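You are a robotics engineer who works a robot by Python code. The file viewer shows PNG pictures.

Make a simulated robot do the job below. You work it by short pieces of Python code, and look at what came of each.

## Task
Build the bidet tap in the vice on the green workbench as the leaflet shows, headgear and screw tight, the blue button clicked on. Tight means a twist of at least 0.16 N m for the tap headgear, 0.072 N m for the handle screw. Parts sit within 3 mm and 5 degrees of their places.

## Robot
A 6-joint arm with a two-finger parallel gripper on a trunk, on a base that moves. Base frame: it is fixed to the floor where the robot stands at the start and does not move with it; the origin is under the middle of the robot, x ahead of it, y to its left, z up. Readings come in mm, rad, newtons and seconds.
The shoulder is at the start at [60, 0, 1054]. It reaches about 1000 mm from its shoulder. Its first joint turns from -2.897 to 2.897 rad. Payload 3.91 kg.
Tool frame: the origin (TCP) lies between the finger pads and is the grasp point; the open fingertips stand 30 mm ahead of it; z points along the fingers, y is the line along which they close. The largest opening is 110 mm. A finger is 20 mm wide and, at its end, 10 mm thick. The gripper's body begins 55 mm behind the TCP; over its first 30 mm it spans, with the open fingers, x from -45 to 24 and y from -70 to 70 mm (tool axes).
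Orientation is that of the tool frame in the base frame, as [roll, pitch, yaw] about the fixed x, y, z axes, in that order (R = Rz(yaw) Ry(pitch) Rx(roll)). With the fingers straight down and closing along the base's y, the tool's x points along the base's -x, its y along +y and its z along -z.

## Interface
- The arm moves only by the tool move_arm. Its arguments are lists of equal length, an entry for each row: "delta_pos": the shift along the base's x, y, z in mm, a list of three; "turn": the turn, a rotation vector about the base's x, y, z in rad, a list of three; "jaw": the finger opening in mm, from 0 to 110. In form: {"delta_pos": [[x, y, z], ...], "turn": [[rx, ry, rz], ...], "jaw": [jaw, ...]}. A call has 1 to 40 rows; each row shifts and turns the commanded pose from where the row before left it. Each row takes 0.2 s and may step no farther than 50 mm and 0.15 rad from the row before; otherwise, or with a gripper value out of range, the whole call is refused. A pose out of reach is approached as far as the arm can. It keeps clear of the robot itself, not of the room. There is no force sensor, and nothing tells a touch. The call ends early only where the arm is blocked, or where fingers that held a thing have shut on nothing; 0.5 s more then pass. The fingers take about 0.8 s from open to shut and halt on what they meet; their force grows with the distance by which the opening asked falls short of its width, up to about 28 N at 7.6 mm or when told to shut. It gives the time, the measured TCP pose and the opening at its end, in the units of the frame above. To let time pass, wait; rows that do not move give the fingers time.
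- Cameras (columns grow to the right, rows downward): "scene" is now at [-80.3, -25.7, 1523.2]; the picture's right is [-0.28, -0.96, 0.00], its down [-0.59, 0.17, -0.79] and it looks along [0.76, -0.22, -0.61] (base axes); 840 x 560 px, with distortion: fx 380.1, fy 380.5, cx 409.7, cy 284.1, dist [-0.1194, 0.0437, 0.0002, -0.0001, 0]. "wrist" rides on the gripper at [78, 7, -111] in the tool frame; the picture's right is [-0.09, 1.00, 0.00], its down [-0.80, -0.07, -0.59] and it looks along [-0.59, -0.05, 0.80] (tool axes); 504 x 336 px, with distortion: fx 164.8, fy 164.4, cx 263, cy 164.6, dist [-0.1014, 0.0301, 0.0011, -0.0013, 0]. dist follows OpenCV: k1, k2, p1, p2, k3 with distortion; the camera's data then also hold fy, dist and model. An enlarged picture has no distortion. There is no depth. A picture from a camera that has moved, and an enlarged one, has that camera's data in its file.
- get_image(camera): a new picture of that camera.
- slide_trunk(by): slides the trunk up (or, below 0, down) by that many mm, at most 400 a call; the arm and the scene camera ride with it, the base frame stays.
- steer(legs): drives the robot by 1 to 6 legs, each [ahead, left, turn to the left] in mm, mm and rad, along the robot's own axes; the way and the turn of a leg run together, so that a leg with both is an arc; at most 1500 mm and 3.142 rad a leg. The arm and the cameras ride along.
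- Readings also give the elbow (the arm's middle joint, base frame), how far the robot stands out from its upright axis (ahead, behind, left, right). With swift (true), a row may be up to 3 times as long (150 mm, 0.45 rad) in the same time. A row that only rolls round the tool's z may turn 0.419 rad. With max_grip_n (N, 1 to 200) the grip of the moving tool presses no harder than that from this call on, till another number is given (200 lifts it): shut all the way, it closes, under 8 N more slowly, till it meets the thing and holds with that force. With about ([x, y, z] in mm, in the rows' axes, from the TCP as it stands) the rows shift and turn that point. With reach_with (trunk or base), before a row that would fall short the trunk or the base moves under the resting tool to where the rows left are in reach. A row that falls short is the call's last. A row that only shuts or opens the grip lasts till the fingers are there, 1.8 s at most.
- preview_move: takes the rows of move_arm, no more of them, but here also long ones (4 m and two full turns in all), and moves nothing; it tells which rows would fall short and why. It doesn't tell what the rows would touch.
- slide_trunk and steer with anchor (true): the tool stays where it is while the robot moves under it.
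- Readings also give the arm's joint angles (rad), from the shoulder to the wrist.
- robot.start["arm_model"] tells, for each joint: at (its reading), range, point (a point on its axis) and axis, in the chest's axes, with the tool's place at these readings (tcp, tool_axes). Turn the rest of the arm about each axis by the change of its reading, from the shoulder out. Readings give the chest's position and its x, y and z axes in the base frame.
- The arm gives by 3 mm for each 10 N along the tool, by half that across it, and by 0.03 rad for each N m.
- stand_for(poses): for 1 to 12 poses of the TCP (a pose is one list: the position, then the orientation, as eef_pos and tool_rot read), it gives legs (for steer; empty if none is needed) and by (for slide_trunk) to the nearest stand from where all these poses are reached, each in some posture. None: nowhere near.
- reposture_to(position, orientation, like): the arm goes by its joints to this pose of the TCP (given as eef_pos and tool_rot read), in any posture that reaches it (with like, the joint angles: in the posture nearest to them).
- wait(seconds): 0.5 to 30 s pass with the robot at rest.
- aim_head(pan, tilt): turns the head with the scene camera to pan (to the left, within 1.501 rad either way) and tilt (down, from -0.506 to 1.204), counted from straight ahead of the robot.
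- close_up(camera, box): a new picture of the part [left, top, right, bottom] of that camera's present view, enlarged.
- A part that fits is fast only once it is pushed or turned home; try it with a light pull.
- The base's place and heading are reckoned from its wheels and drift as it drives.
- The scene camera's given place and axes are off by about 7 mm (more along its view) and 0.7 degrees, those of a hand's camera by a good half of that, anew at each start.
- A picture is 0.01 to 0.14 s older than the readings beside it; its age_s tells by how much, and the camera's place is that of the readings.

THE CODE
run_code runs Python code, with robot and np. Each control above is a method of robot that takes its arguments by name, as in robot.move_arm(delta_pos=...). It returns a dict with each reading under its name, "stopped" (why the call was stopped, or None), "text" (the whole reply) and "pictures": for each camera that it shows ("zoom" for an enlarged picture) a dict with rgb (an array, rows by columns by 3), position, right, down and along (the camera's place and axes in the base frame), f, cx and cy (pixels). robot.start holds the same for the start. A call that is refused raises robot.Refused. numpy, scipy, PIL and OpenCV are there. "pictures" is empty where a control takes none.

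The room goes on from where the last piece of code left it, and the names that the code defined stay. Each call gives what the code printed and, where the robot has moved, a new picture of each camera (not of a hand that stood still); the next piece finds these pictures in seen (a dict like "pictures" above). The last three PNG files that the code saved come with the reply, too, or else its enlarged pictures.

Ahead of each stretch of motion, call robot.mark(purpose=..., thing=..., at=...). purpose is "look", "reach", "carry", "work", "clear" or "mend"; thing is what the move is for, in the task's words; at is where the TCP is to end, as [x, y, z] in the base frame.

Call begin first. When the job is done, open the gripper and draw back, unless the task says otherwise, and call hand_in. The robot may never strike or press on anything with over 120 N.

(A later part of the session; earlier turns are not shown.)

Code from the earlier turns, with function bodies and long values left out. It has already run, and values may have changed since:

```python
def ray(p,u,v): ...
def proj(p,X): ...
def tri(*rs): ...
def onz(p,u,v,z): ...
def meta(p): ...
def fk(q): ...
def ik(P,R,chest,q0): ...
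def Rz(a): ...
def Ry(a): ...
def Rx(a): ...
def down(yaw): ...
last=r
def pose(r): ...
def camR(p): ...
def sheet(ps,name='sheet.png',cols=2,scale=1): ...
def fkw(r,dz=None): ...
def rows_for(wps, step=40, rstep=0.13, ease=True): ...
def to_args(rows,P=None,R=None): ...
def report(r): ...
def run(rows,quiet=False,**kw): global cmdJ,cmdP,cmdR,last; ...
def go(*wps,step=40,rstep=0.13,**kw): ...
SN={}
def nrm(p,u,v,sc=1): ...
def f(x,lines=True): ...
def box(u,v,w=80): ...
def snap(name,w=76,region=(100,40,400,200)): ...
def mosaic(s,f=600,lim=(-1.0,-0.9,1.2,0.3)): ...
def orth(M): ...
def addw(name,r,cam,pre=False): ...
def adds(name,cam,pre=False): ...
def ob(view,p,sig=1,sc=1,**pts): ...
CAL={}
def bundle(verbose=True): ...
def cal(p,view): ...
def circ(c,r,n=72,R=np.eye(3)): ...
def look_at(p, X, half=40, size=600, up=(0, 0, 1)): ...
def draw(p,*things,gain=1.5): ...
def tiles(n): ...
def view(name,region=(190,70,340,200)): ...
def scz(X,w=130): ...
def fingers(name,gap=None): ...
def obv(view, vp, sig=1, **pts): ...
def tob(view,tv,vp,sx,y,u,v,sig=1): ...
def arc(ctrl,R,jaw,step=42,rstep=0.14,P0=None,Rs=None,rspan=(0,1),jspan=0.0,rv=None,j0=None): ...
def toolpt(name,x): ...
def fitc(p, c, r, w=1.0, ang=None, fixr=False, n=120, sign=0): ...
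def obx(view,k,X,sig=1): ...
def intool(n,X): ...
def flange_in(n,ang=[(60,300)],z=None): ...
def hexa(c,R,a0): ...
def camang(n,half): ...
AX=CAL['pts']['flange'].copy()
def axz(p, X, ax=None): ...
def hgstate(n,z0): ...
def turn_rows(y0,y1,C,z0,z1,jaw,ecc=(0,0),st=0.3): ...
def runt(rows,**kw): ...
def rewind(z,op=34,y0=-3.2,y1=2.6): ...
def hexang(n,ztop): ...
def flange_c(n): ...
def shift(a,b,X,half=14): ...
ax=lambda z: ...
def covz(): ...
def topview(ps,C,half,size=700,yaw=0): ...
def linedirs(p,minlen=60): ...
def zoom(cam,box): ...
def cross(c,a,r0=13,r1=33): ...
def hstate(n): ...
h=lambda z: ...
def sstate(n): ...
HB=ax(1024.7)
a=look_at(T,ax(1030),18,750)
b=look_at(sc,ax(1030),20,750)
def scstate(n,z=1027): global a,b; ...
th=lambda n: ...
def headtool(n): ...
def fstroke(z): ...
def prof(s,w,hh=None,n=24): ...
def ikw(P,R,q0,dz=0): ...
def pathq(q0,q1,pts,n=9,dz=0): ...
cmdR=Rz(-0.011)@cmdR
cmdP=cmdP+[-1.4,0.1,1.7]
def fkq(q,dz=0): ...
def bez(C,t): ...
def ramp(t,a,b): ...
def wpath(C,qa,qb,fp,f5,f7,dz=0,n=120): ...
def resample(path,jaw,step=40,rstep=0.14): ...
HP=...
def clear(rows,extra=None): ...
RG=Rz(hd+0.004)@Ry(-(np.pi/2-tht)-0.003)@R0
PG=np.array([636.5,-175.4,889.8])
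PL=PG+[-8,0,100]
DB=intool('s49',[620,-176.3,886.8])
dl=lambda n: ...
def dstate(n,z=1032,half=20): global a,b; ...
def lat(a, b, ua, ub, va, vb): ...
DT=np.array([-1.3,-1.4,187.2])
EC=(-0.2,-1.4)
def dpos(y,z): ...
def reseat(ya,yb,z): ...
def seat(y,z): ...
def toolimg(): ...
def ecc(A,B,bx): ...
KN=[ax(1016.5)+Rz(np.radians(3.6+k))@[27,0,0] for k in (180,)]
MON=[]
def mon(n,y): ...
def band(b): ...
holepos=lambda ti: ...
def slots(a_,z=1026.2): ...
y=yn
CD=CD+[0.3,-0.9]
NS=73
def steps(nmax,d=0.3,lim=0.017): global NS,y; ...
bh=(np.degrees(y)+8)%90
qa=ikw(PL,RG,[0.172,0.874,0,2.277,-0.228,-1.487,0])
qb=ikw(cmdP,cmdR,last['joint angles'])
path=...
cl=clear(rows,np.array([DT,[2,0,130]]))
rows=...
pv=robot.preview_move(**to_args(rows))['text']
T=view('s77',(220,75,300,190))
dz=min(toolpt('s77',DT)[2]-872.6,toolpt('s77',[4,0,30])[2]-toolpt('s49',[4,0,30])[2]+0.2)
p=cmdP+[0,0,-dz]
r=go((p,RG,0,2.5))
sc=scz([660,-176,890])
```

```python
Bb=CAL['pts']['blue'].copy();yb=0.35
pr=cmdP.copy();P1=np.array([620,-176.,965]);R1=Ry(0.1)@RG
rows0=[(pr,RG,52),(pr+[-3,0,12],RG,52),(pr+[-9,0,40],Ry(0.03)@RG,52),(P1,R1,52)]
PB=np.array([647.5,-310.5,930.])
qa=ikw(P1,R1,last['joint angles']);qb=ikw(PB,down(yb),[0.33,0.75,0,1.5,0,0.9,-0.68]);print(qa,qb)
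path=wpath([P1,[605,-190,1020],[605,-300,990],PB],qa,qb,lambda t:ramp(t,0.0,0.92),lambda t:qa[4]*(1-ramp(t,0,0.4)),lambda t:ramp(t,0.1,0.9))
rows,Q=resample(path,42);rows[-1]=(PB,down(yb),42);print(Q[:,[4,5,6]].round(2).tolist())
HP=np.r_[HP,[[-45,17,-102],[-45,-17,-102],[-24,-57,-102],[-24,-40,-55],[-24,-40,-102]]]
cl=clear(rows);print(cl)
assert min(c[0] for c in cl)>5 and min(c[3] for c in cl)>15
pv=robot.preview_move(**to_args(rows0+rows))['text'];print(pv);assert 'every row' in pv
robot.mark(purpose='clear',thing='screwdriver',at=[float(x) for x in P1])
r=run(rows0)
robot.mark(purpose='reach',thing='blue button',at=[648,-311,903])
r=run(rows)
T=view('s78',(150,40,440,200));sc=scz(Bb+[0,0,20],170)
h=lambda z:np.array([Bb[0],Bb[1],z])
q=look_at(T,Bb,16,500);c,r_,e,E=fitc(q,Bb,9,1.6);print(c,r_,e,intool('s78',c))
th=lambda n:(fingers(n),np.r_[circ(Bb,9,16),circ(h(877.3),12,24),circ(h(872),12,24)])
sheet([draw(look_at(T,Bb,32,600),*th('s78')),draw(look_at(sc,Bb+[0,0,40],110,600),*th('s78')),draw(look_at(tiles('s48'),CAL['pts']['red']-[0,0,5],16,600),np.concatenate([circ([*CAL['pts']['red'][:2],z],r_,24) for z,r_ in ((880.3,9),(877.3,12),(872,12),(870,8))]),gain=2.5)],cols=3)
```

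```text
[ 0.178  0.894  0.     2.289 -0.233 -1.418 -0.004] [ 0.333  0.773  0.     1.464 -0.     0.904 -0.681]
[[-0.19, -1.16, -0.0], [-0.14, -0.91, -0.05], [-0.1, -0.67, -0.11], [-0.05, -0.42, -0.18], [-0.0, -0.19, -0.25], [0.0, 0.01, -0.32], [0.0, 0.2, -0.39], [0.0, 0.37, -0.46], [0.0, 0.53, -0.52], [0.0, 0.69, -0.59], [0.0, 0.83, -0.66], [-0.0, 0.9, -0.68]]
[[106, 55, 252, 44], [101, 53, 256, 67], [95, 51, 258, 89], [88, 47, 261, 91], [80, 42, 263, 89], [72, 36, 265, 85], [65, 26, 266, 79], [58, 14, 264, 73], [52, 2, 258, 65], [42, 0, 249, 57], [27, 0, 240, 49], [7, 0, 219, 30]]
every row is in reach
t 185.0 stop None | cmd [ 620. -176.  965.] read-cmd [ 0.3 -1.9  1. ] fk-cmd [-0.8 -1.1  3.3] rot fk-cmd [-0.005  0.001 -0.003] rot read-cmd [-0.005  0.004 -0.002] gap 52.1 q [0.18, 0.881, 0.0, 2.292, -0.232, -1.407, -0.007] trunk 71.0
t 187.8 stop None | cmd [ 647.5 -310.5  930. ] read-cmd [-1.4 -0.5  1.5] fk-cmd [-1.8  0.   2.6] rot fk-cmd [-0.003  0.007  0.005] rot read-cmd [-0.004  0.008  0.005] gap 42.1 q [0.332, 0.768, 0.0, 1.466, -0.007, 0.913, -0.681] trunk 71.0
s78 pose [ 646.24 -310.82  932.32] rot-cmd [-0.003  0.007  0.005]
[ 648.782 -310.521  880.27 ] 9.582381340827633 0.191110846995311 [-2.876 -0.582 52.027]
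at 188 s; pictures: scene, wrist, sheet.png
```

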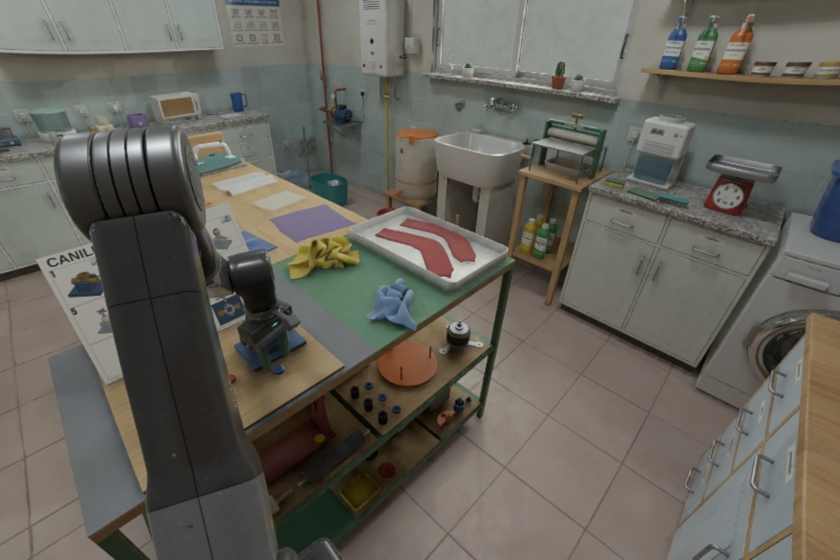

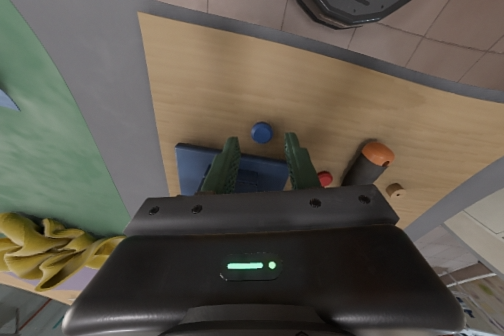

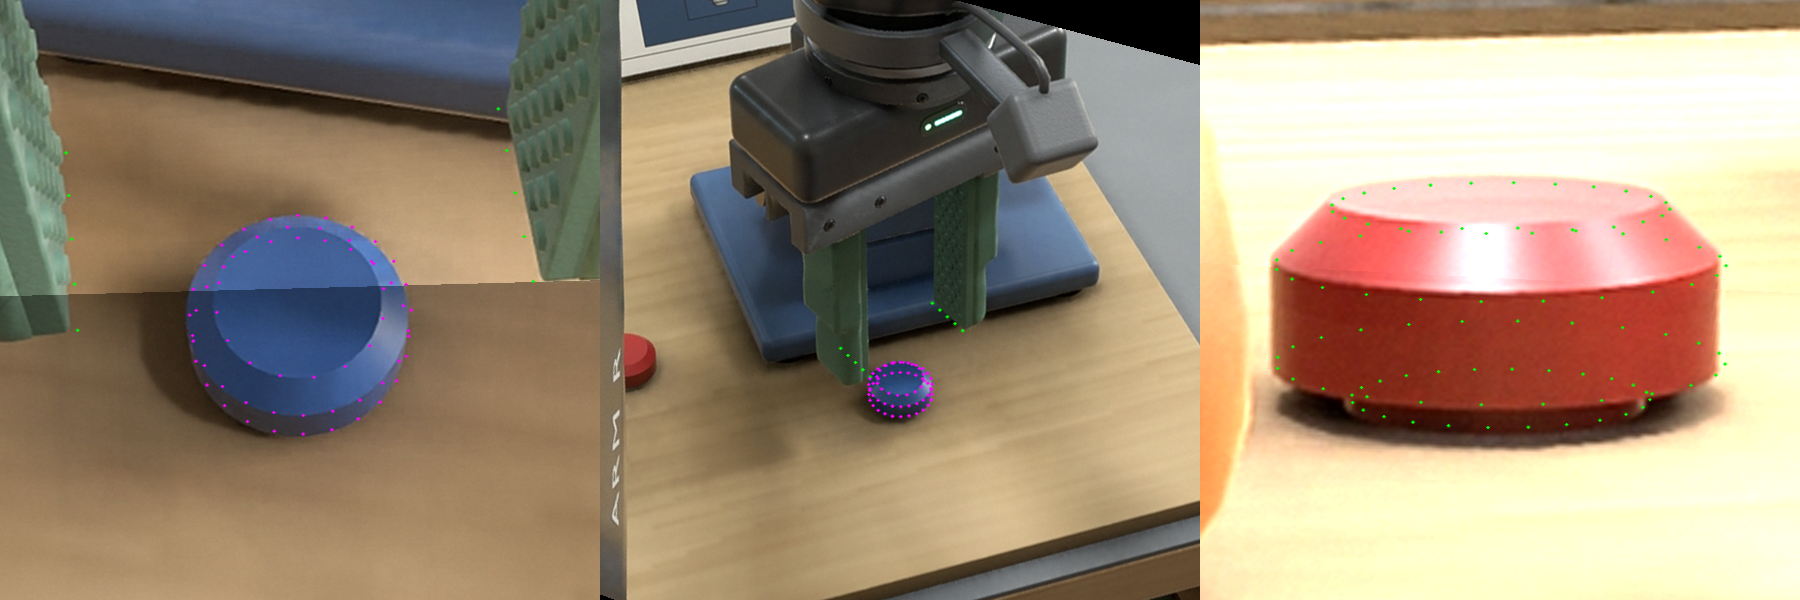

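```python
p=cmdP+[1.6,0.1,-29.5]
r=go((p+[0,0,8],cmdR,36,11),(p,cmdR,36,4),(p,cmdR,0))
T=view('s79');sc=scz(Bb)
def one(n,X): return cal(zoom('wrist',box(*proj(cal(SN[n]['full'],n),X),76)),n)
q=look_at(one('s79',Bb),Bb,16,500);c,r_,e,E=fitc(q,Bb,9,1.4);print(c,r_,e,intool('s79',c));BT=intool('s79',c)
sheet([draw(look_at(one('s79',Bb),Bb,22,700),*th('s79')),draw(look_at(sc,Bb,28,700),*th('s79'))])
```

```text
t 189.5 stop None | cmd [ 649.1 -310.4  900.5] read-cmd [ 0.1 -1.1  1. ] fk-cmd [-1.1  0.3  2.2] rot fk-cmd [-0.002  0.01   0.004] rot read-cmd [-0.002  0.011  0.005] gap 22.4 q [0.33, 0.824, 0.0, 1.47, -0.007, 0.857, -0.677] trunk 71.0
s79 pose [ 648.48 -310.61  902.36] rot-cmd [-0.002  0.01   0.004]
[ 647.715 -310.934  880.27 ] 8.965311197295463 0.02365874947828184 [ 0.608 -0.075 22.094]
at 190 s; pictures: scene, wrist, sheet.png
```

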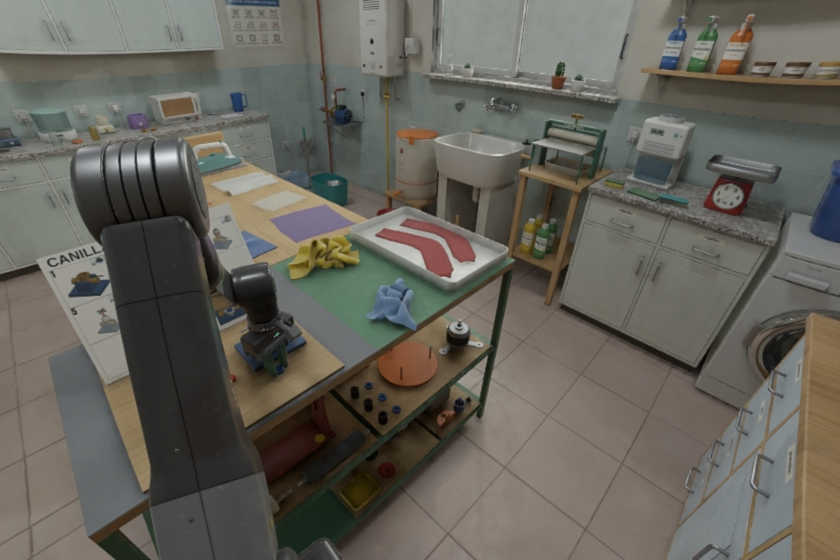

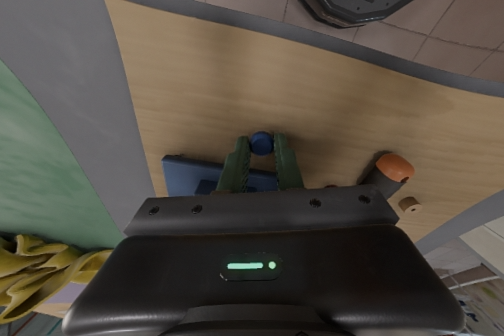

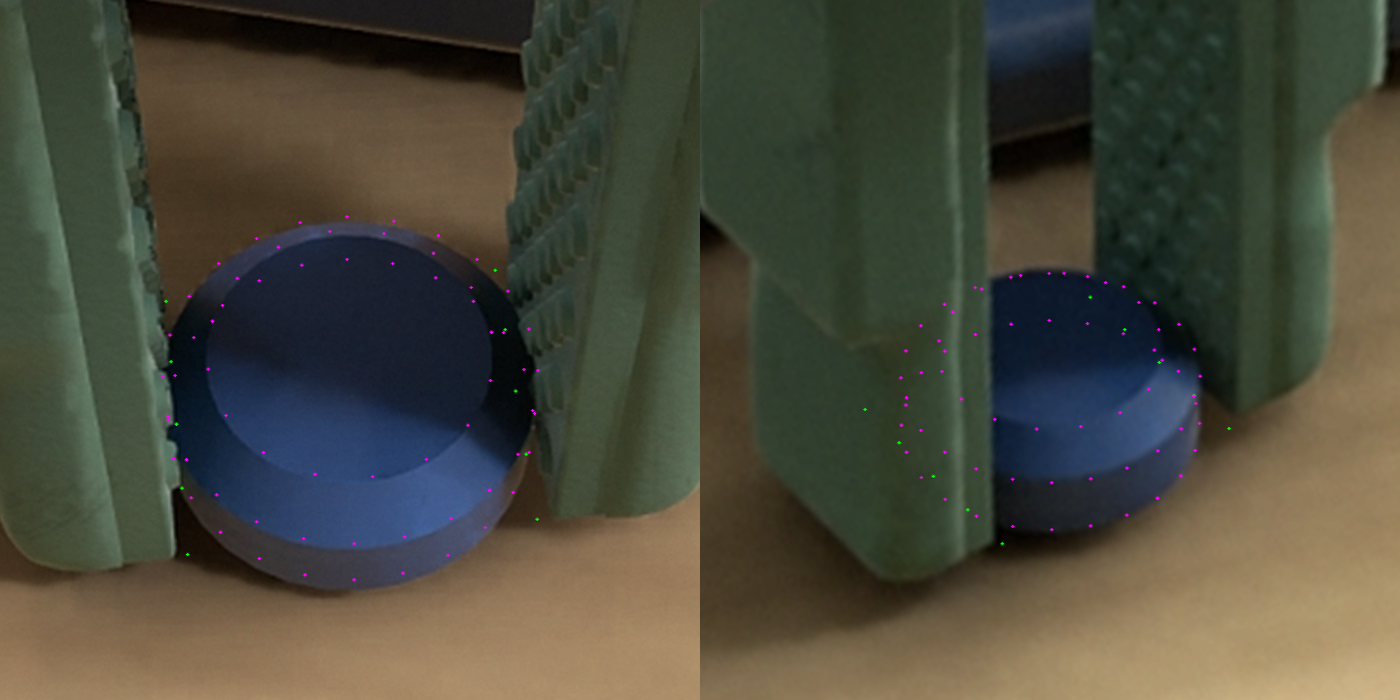

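```python
BT=np.array([0.35,-0.05,22.5])
robot.mark(purpose='carry',thing='blue button',at=[734,-331,1056])
rows=arc([[640,-309,1000],[630,-307,1110],[715,-326,1095],[735.6,-330.5,1060]],down(-0.26),0,rspan=(0.5,0.95))
cl=[]
for p,R,_ in rows:
    X=p+np.array([[x,y_,z] for x in (-12,12) for y_ in (-26,0,26) for z in (33,0)]+[[-45,-17,-60],[-45,-17,-100],[-24,-45,-55]],float)@R.T
    cl.append(int(np.hypot(np.maximum(np.hypot(X[:,0]-AX[0],X[:,1]-AX[1])-34,0),np.maximum(X[:,2]-1026,0)).min()))
print(cl);assert min(cl[:-1])>7
r=run(rows)
def bstate(n):
    global a,b,sc
    T=view(n);sc=scz(ax(1020));w=one(n,ax(1028))
    X=toolpt(n,BT);q=look_at(w,X,14,500);c,r_,e,E=fitc(q,X,9,1.6);print('button top in tool',intool(n,c).round(2),round(r_,2),'world',c.round(2))
    q2=look_at(sc,X,14,500);c2,r_,e,E=fitc(q2,X,9,1.6);print('button top scene',axz(q2,c2),round(r_,2),round(e,2))
    a=look_at(w,ax(1027),22,750);b=look_at(sc,ax(1027),24,750)
    t=(fingers(n),circ(HB,13,24),toolpt(n,np.r_[circ(BT,9,16),circ(BT+[0,0,8.8],12,24)]))
    return [draw(a,*t,gain=1.9),draw(b,*t,gain=1.9)]
sheet(bstate('s80'))
q=look_at(one('s80',HB),HB,16,600);c,r_,e,E=fitc(q,HB,13,1.2,camang('s80',55),fixr=True);print('hub',c,e,'spigot-hub',toolpt('s80',BT+[0,0,10.8])-c)
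```

```text
[9, 11, 34, 30, 24, 21, 22, 15, 1]
t 191.8 stop None | cmd [ 735.6 -330.5 1060. ] read-cmd [ 1.4 -2.   2.2] fk-cmd [-1.1 -0.5  3.4] rot fk-cmd [0.004 0.006 0.004] rot read-cmd [0.005 0.006 0.002] gap 22.4 q [0.319, 0.777, 0.0, 1.014, 0.002, 1.358, -0.061] trunk 71.0
s80 pose [ 735.26 -331.54 1063.37] rot-cmd [0.005 0.006 0.004]
button top in tool [ 0.41 -0.11 22.5 ] 9.0 world [ 734.7  -331.44 1040.87]
button top scene (np.float64(1041.88), 0.06) 9.02 0.05
hub [ 733.812 -330.488 1024.7  ] 0.024549921200071267 spigot-hub [ 0.899 -0.853  5.372]
at 192 s; pictures: scene, wrist, sheet.png
```

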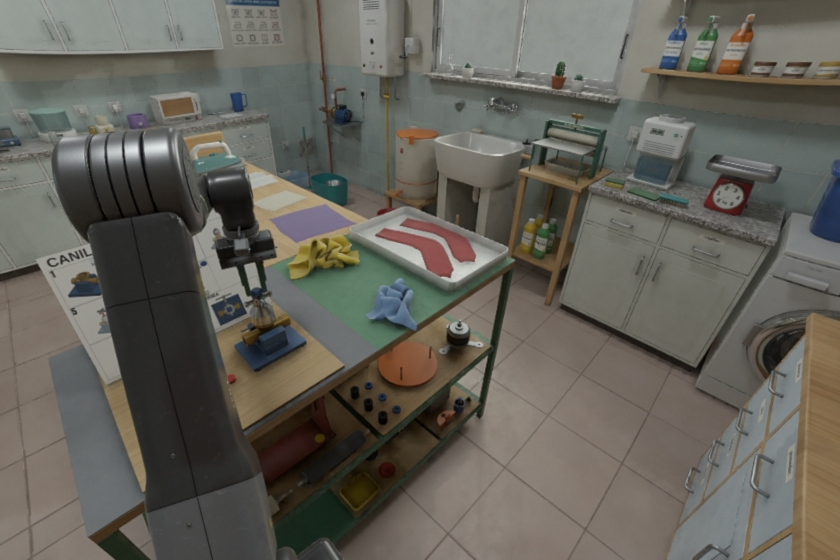

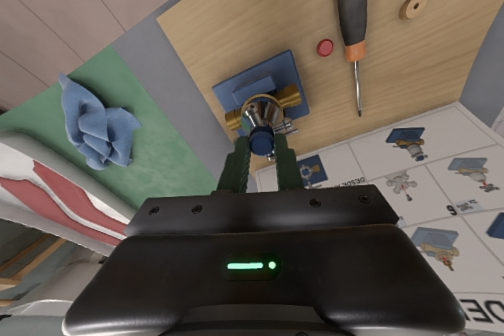

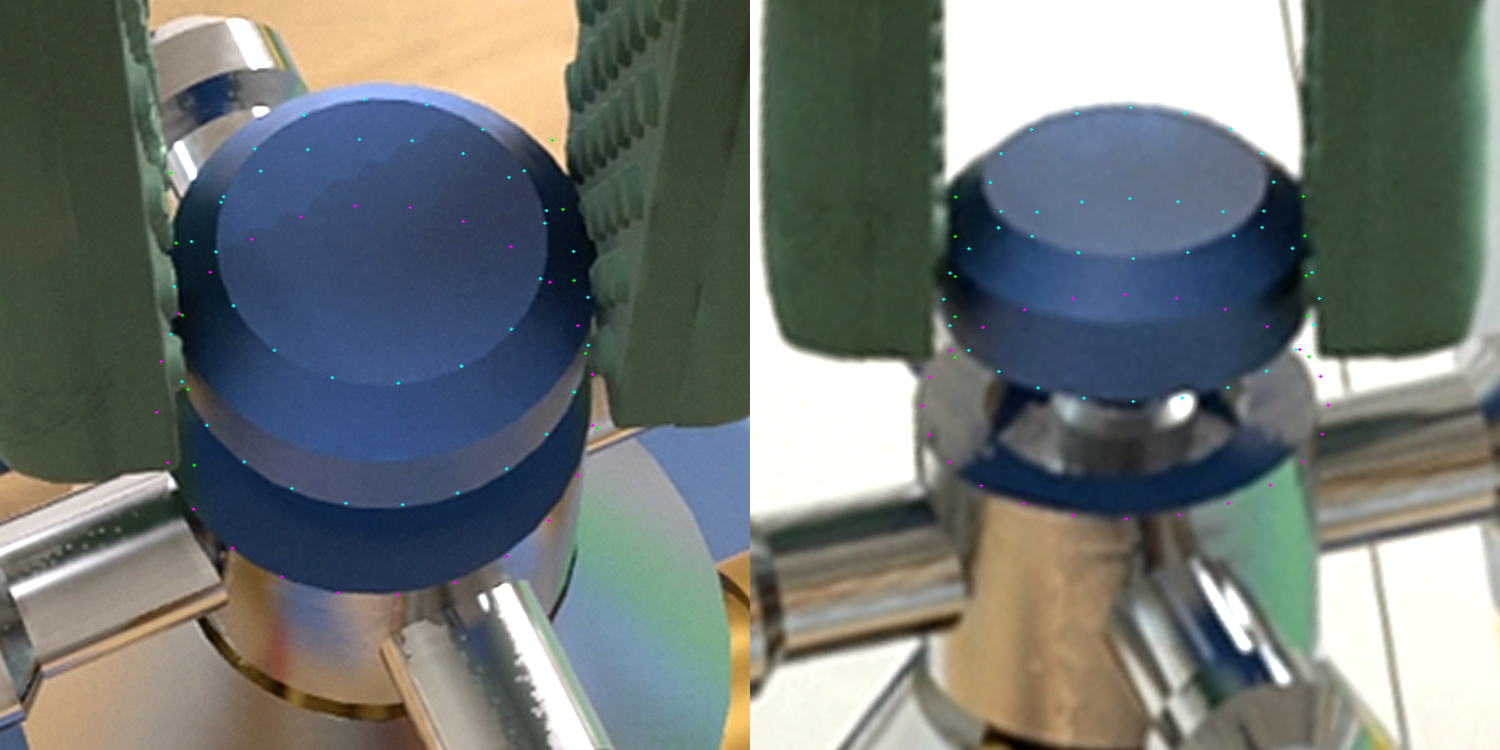

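```python
r=go((cmdP+[-0.9,0.75,-4.7],cmdR,0,2.5))
sheet(bstate('s81'))
q=look_at(one('s81',HB),HB,16,600);c,r_,e,E=fitc(q,HB,13,1.0,camang('s81',55),fixr=True);print('hub',c,e,'spigot-hub',toolpt('s81',BT+[0,0,10.8])-c)
```

```text
t 192.5 stop None | cmd [ 734.7 -329.8 1055.3] read-cmd [ 0.5 -1.2  0.7] fk-cmd [-0.7 -1.1  3.2] rot fk-cmd [0.004 0.006 0.006] rot read-cmd [0.006 0.008 0.004] gap 22.4 q [0.319, 0.78, 0.0, 1.023, 0.002, 1.346, -0.063] trunk 71.0
s81 pose [ 734.71 -330.81 1057.68] rot-cmd [0.005 0.007 0.005]
button top in tool [ 0.41 -0.11 22.5 ] 9.0 world [ 734.14 -330.71 1035.19]
button top scene (np.float64(1036.42), 0.51) 9.03 0.04
hub [ 733.69  -330.383 1024.7  ] 0.028587702251476443 spigot-hub [ 0.446 -0.23  -0.312]
at 192 s; pictures: scene, wrist, sheet.png
```

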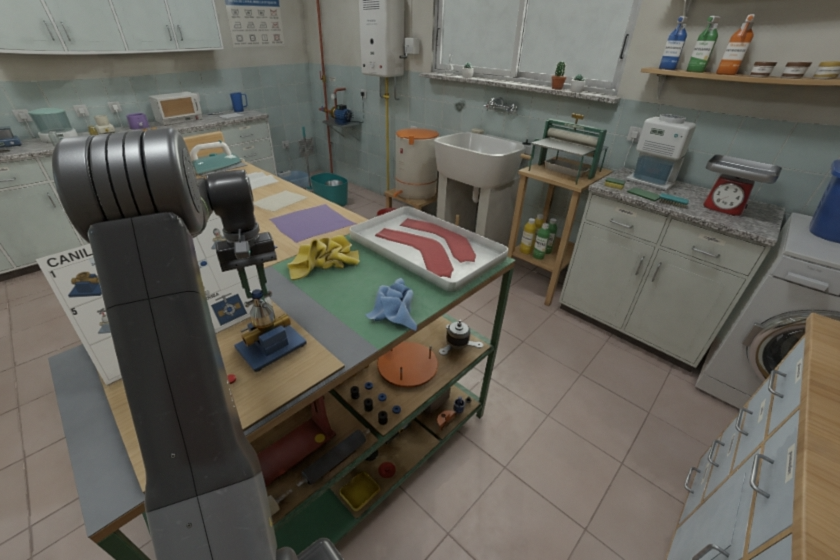

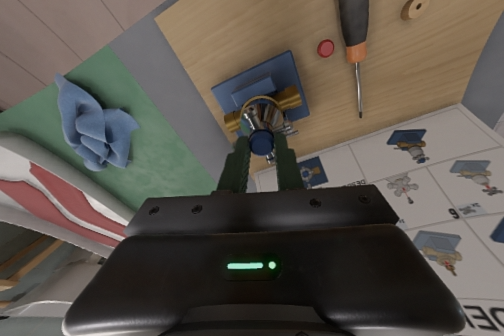

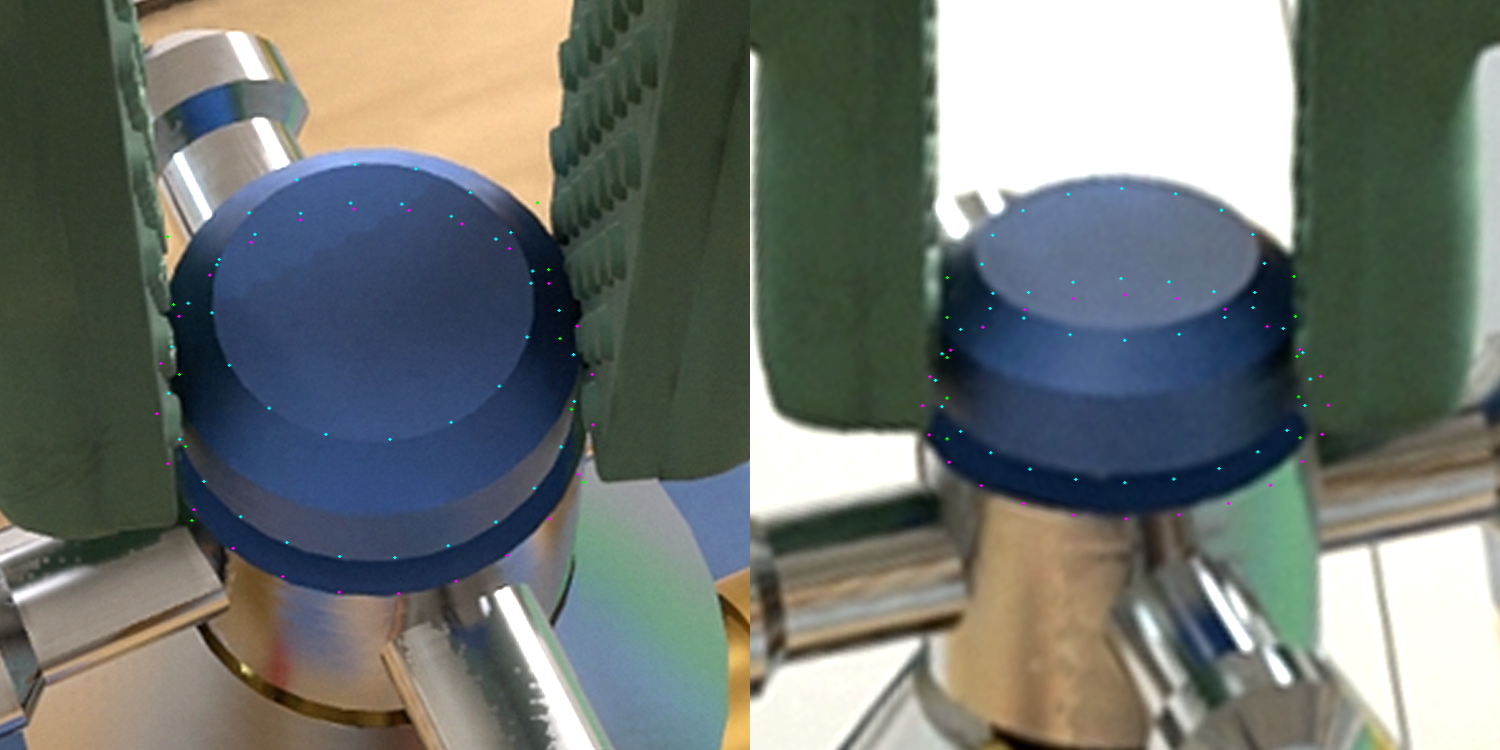

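```python
robot.mark(purpose='work',thing='blue button',at=[734,-331,1056])
pb=cmdP+[-0.4,0.1,0]
r=go((pb+[0,0,-1.5],cmdR,0),(pb+[0,0,-7.5],cmdR,0,1.6))
sheet(bstate('s82'))
```

```text
t 193.6 stop None | cmd [ 734.3 -329.6 1047.8] read-cmd [ 1.9 -2.   8.2] fk-cmd [-0.2 -1.1  8.1] rot fk-cmd [0.001 0.002 0.005] rot read-cmd [0.002 0.005 0.007] gap 22.4 q [0.318, 0.78, 0.0, 1.031, 0.0, 1.333, -0.061] trunk 71.0
s82 pose [ 734.67 -330.65 1055.95] rot-cmd [0.001 0.002 0.006]
button top in tool [ 0.38 -0.11 22.5 ] 9.02 world [ 734.22 -330.64 1033.45]
button top scene (np.float64(1033.77), 0.46) 9.03 0.05
at 194 s; pictures: scene, wrist, sheet.png
```

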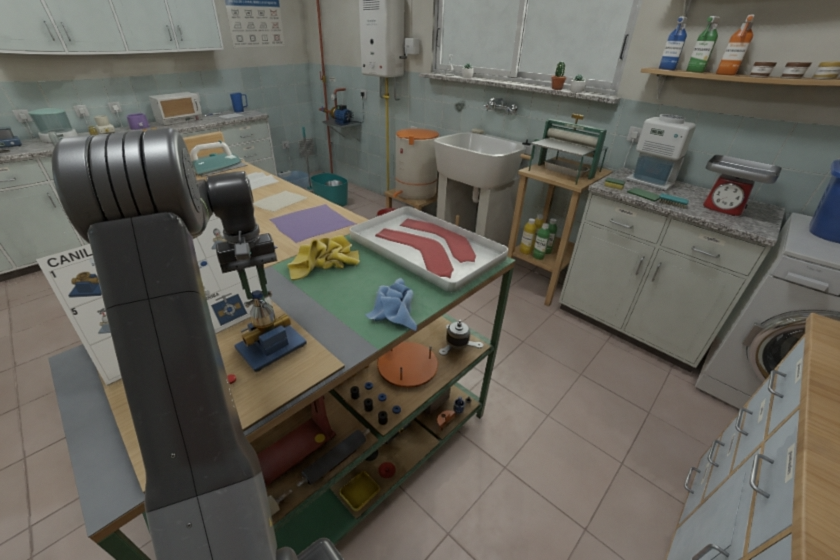

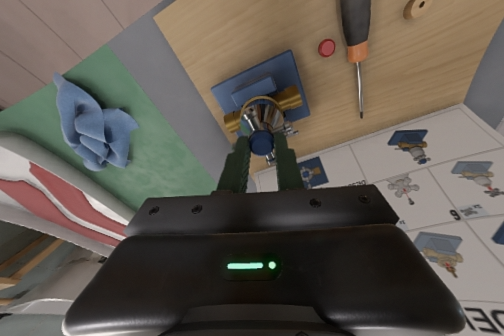

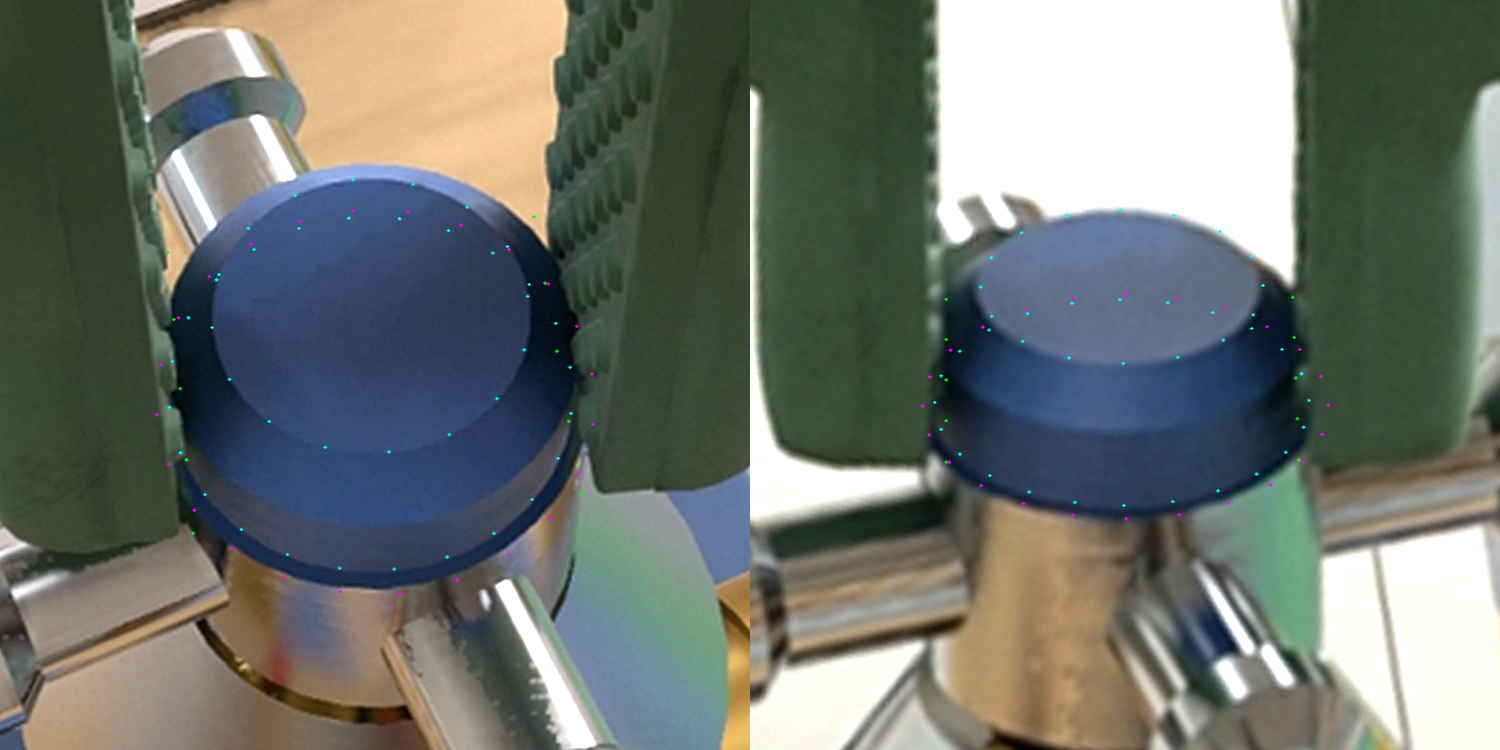

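```python
sc82=sc
r=go((np.array([pb[0],pb[1],1054.8]),cmdR,0,2.4))
sheet(bstate('s83'))
print('button shift',shift(sc82,sc,ax(1033),8),'knob shift',shift(sc82,sc,KN[0],9))
```

```text
t 194.5 stop None | cmd [ 734.3 -329.6 1054.8] read-cmd [ 2.  -2.1  1.2] fk-cmd [-0.9 -0.4  2.2] rot fk-cmd [0.003 0.003 0.007] rot read-cmd [0.003 0.006 0.007] gap 22.4 q [0.318, 0.778, 0.0, 1.031, 0.002, 1.337, -0.063] trunk 71.0
s83 pose [ 734.39 -330.59 1056.65] rot-cmd [0.004 0.004 0.007]
button top in tool [ 0.37 -0.1  22.5 ] 9.02 world [ 733.91 -330.51 1034.15]
button top scene (np.float64(1034.18), 0.56) 9.03 0.06
button shift [-0.099 -0.337] knob shift [-0.068 -0.276]
at 195 s; pictures: scene, wrist, sheet.png
```

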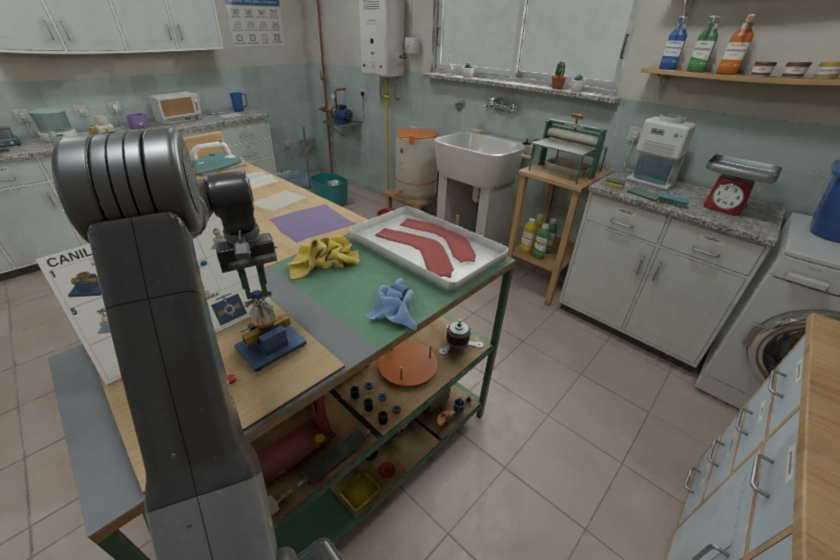

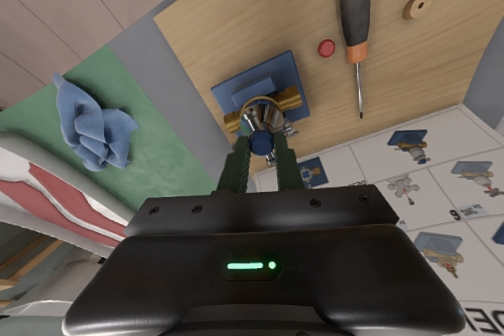

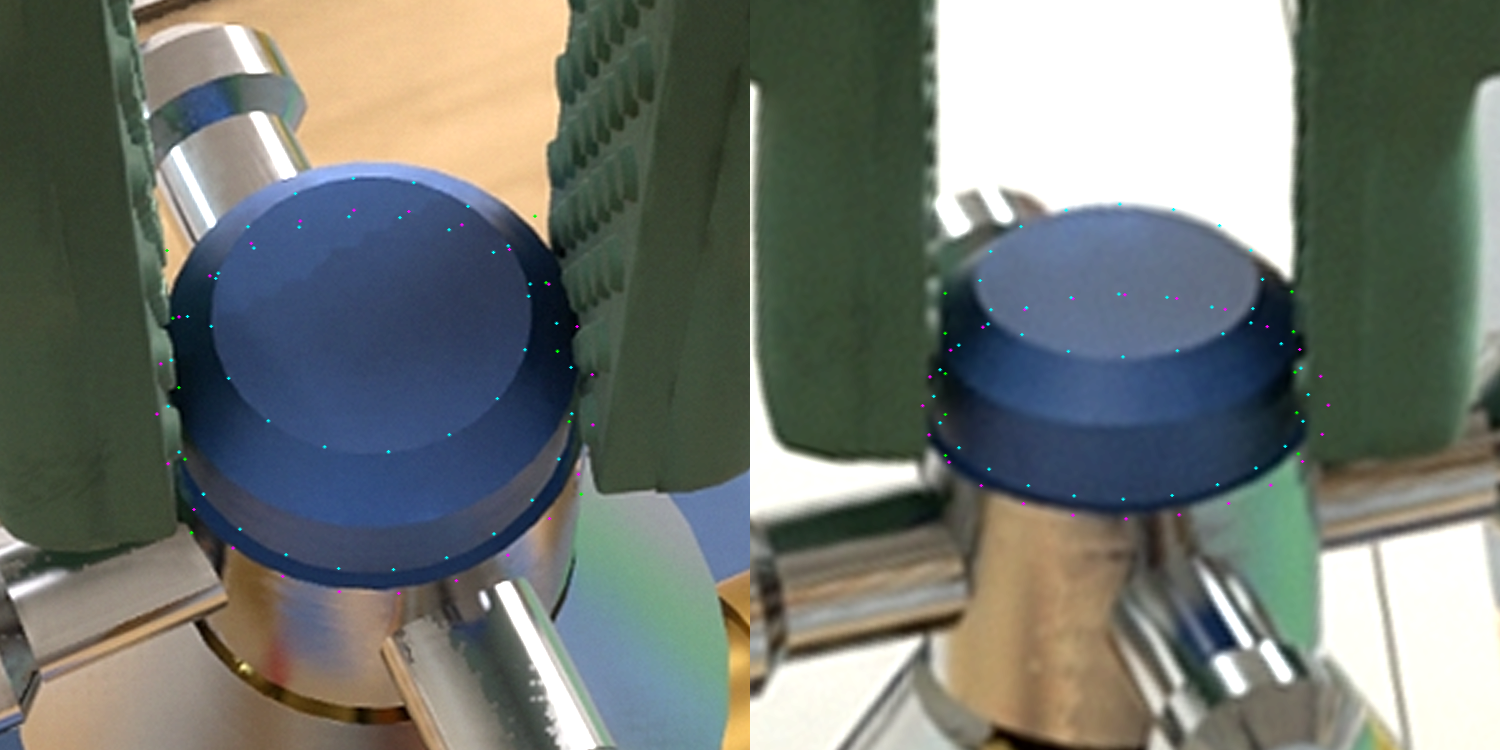

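```python
r=go((np.array([pb[0],pb[1],1055.9]),cmdR,0))
sheet(bstate('s84'))
print('button shift',shift(sc82,sc,ax(1033),8),'knob shift',shift(sc82,sc,KN[0],9))
```

```text
t 195.3 stop None | cmd [ 734.3 -329.6 1055.9] read-cmd [ 0.5 -0.2  3.2] fk-cmd [-1.1 -0.4  3.4] rot fk-cmd [0.004 0.006 0.007] rot read-cmd [0.005 0.008 0.005] gap 22.4 q [0.318, 0.777, 0.0, 1.026, 0.002, 1.346, -0.063] trunk 71.0
s84 pose [ 733.88 -330.17 1059.1 ] rot-cmd [0.005 0.007 0.006]
button top in tool [ 0.36 -0.09 22.5 ] 9.02 world [ 733.36 -330.07 1036.61]
button top scene (np.float64(1036.66), 0.86) 9.02 0.05
button shift [-0.217 -2.343] knob shift [-0.246 -0.11 ]
at 195 s; pictures: scene, wrist, sheet.png
```

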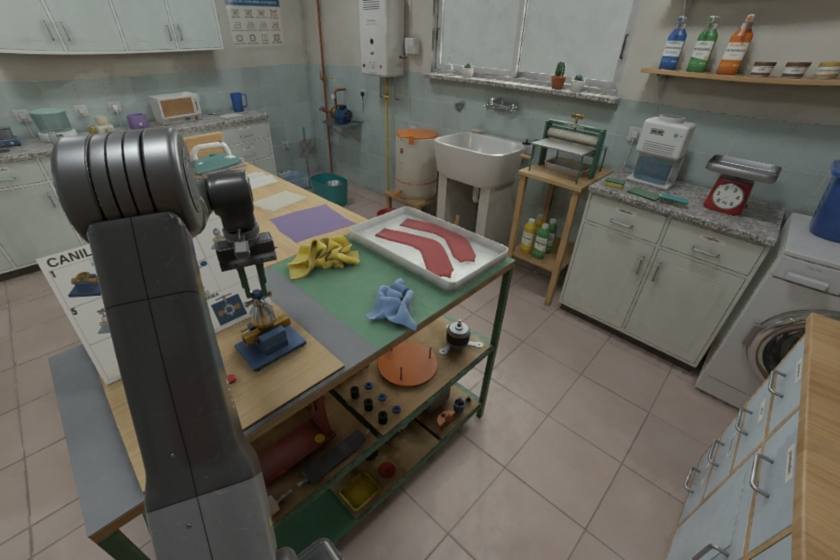

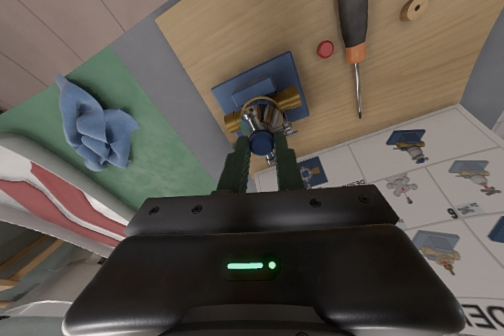

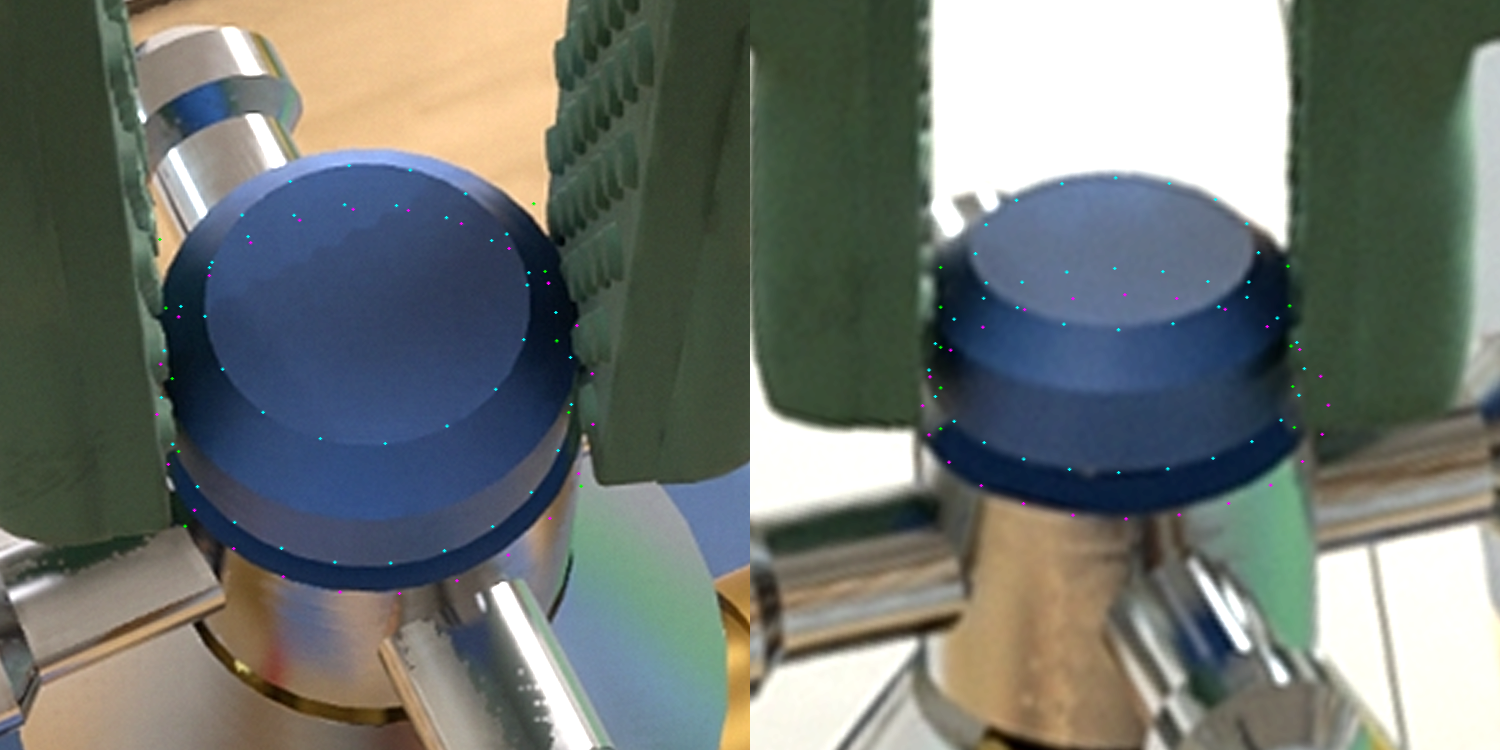

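```python
robot.mark(purpose='work',thing='blue button',at=[734,-331,1056])
z_=lambda z:np.array([pb[0],pb[1]-0.2,z])
r=go((z_(1064),cmdR,0,4.1),(z_(1055.5),cmdR,0,3))
i0=bstate('s85')
q=look_at(one('s85',HB),HB,16,600);c,r_,e,E=fitc(q,HB,13,1.0,camang('s85',55),fixr=True);d=toolpt('s85',BT+[0,0,10.8])-c;print('spigot-hub',d)
assert np.linalg.norm(d[:2])<1.2
pb=pb-0.7*np.r_[d[:2],0]
r=go((z_(1054),cmdR,0),(z_(1045),cmdR,0,1.8),(z_(1045),cmdR,0))
i1=bstate('s86');sc86=sc
print('vs first press: button',shift(sc82,sc,ax(1033),8),'knob',shift(sc82,sc,KN[0],9))
sheet(i1)
```

```text
t 197.2 stop None | cmd [ 734.3 -329.8 1055.5] read-cmd [ 0.7 -1.1  1.9] fk-cmd [-0.9 -0.2  3.1] rot fk-cmd [0.004 0.004 0.007] rot read-cmd [0.005 0.007 0.006] gap 22.4 q [0.318, 0.777, 0.0, 1.028, 0.002, 1.342, -0.063] trunk 71.0
s85 pose [ 733.92 -330.28 1058.25] rot-cmd [0.004 0.005 0.006]
button top in tool [ 0.39 -0.09 22.5 ] 9.01 world [ 733.4  -330.17 1035.75]
button top scene (np.float64(1035.82), 0.73) 9.03 0.05
spigot-hub [-0.432  0.188  0.25 ]
t 198.7 stop None | cmd [ 734.6 -330.  1045. ] read-cmd [ 1.5 -0.4 10.1] fk-cmd [-0.1 -1.3 10.2] rot fk-cmd [-0.001  0.003  0.005] rot read-cmd [-0.001  0.003  0.007] gap 22.4 q [0.318, 0.782, 0.0, 1.03, -0.002, 1.332, -0.061] trunk 71.0
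s86 pose [ 734.91 -330.96 1055.25] rot-cmd [-0.001  0.003  0.006]
button top in tool [ 0.35 -0.1  22.5 ] 9.03 world [ 734.49 -330.98 1032.75]
button top scene (np.float64(1033.68), 0.63) 9.04 0.04
vs first press: button [-0.185  0.068] knob [-0.137  0.069]
at 199 s; pictures: scene, wrist, sheet.png
```

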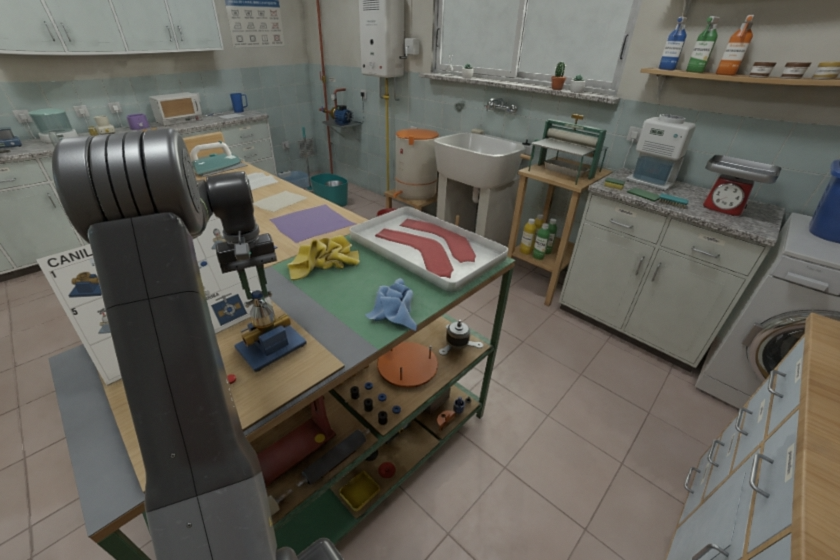

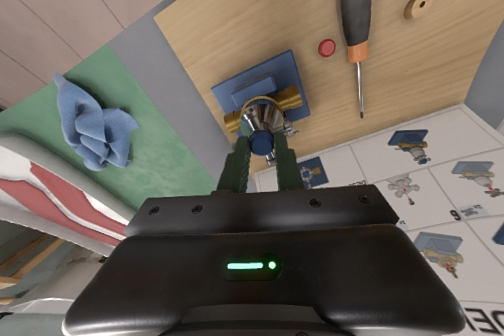

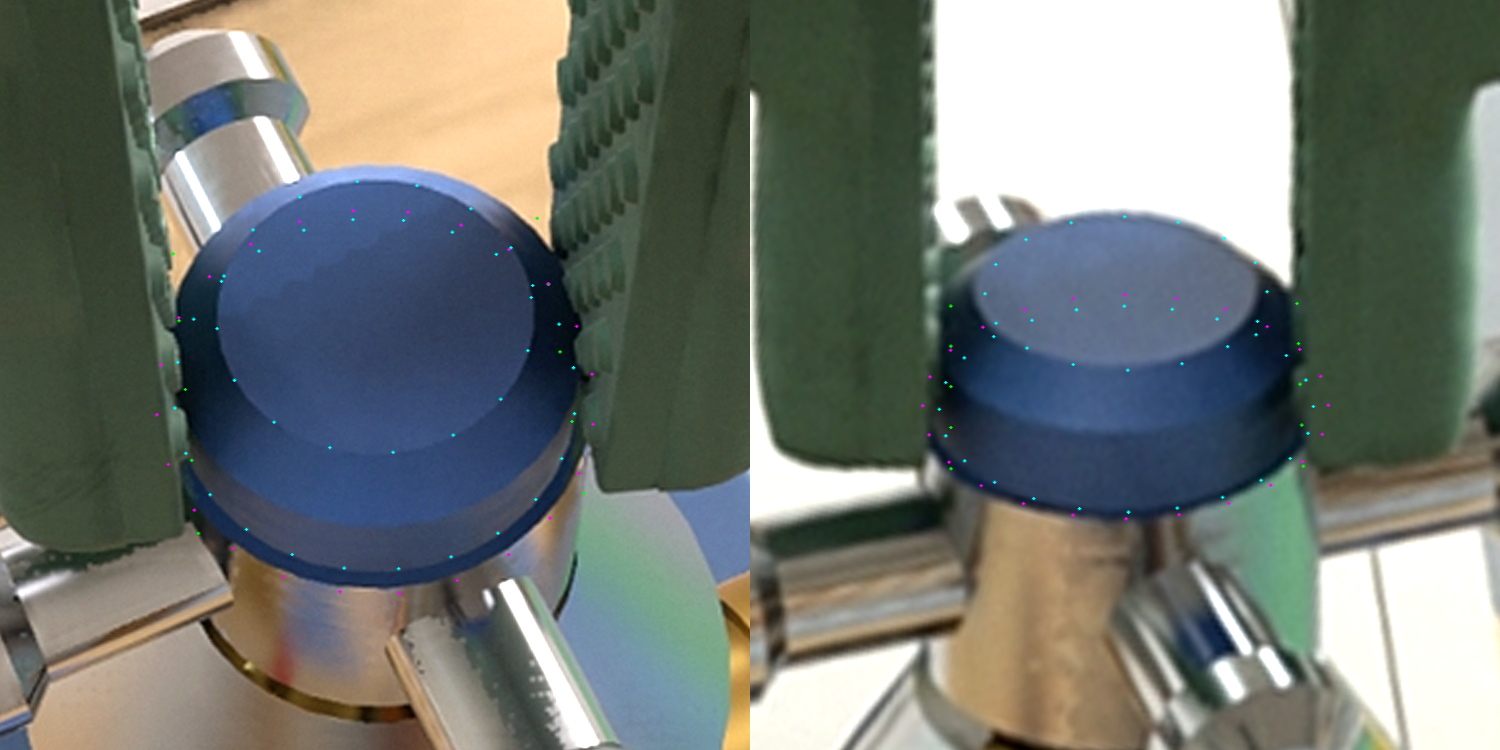

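```python
r=go((z_(1052.5),cmdR,0,2.5),(z_(1054.4),cmdR,0,1.0))
sheet(bstate('s87'))
print('button shift',shift(sc86,sc,ax(1033),8),'knob shift',shift(sc86,sc,KN[0],9))
```

```text
t 199.8 stop None | cmd [ 734.6 -330.  1054.4] read-cmd [ 1.5 -0.4  0.8] fk-cmd [-1.2  0.4  3.3] rot fk-cmd [-0.002  0.001  0.005] rot read-cmd [0.    0.004 0.007] gap 22.4 q [0.316, 0.775, 0.0, 1.035, -0.002, 1.332, -0.059] trunk 71.0
s87 pose [ 734.32 -330.03 1056.86] rot-cmd [-0.001  0.002  0.006]
button top in tool [ 0.38 -0.1  22.5 ] 9.02 world [ 733.88 -330.05 1034.36]
button top scene (np.float64(1034.13), 0.92) 9.05 0.05
button shift [-0.287 -0.39 ] knob shift [-0.264 -0.245]
at 200 s; pictures: scene, wrist, sheet.png
```

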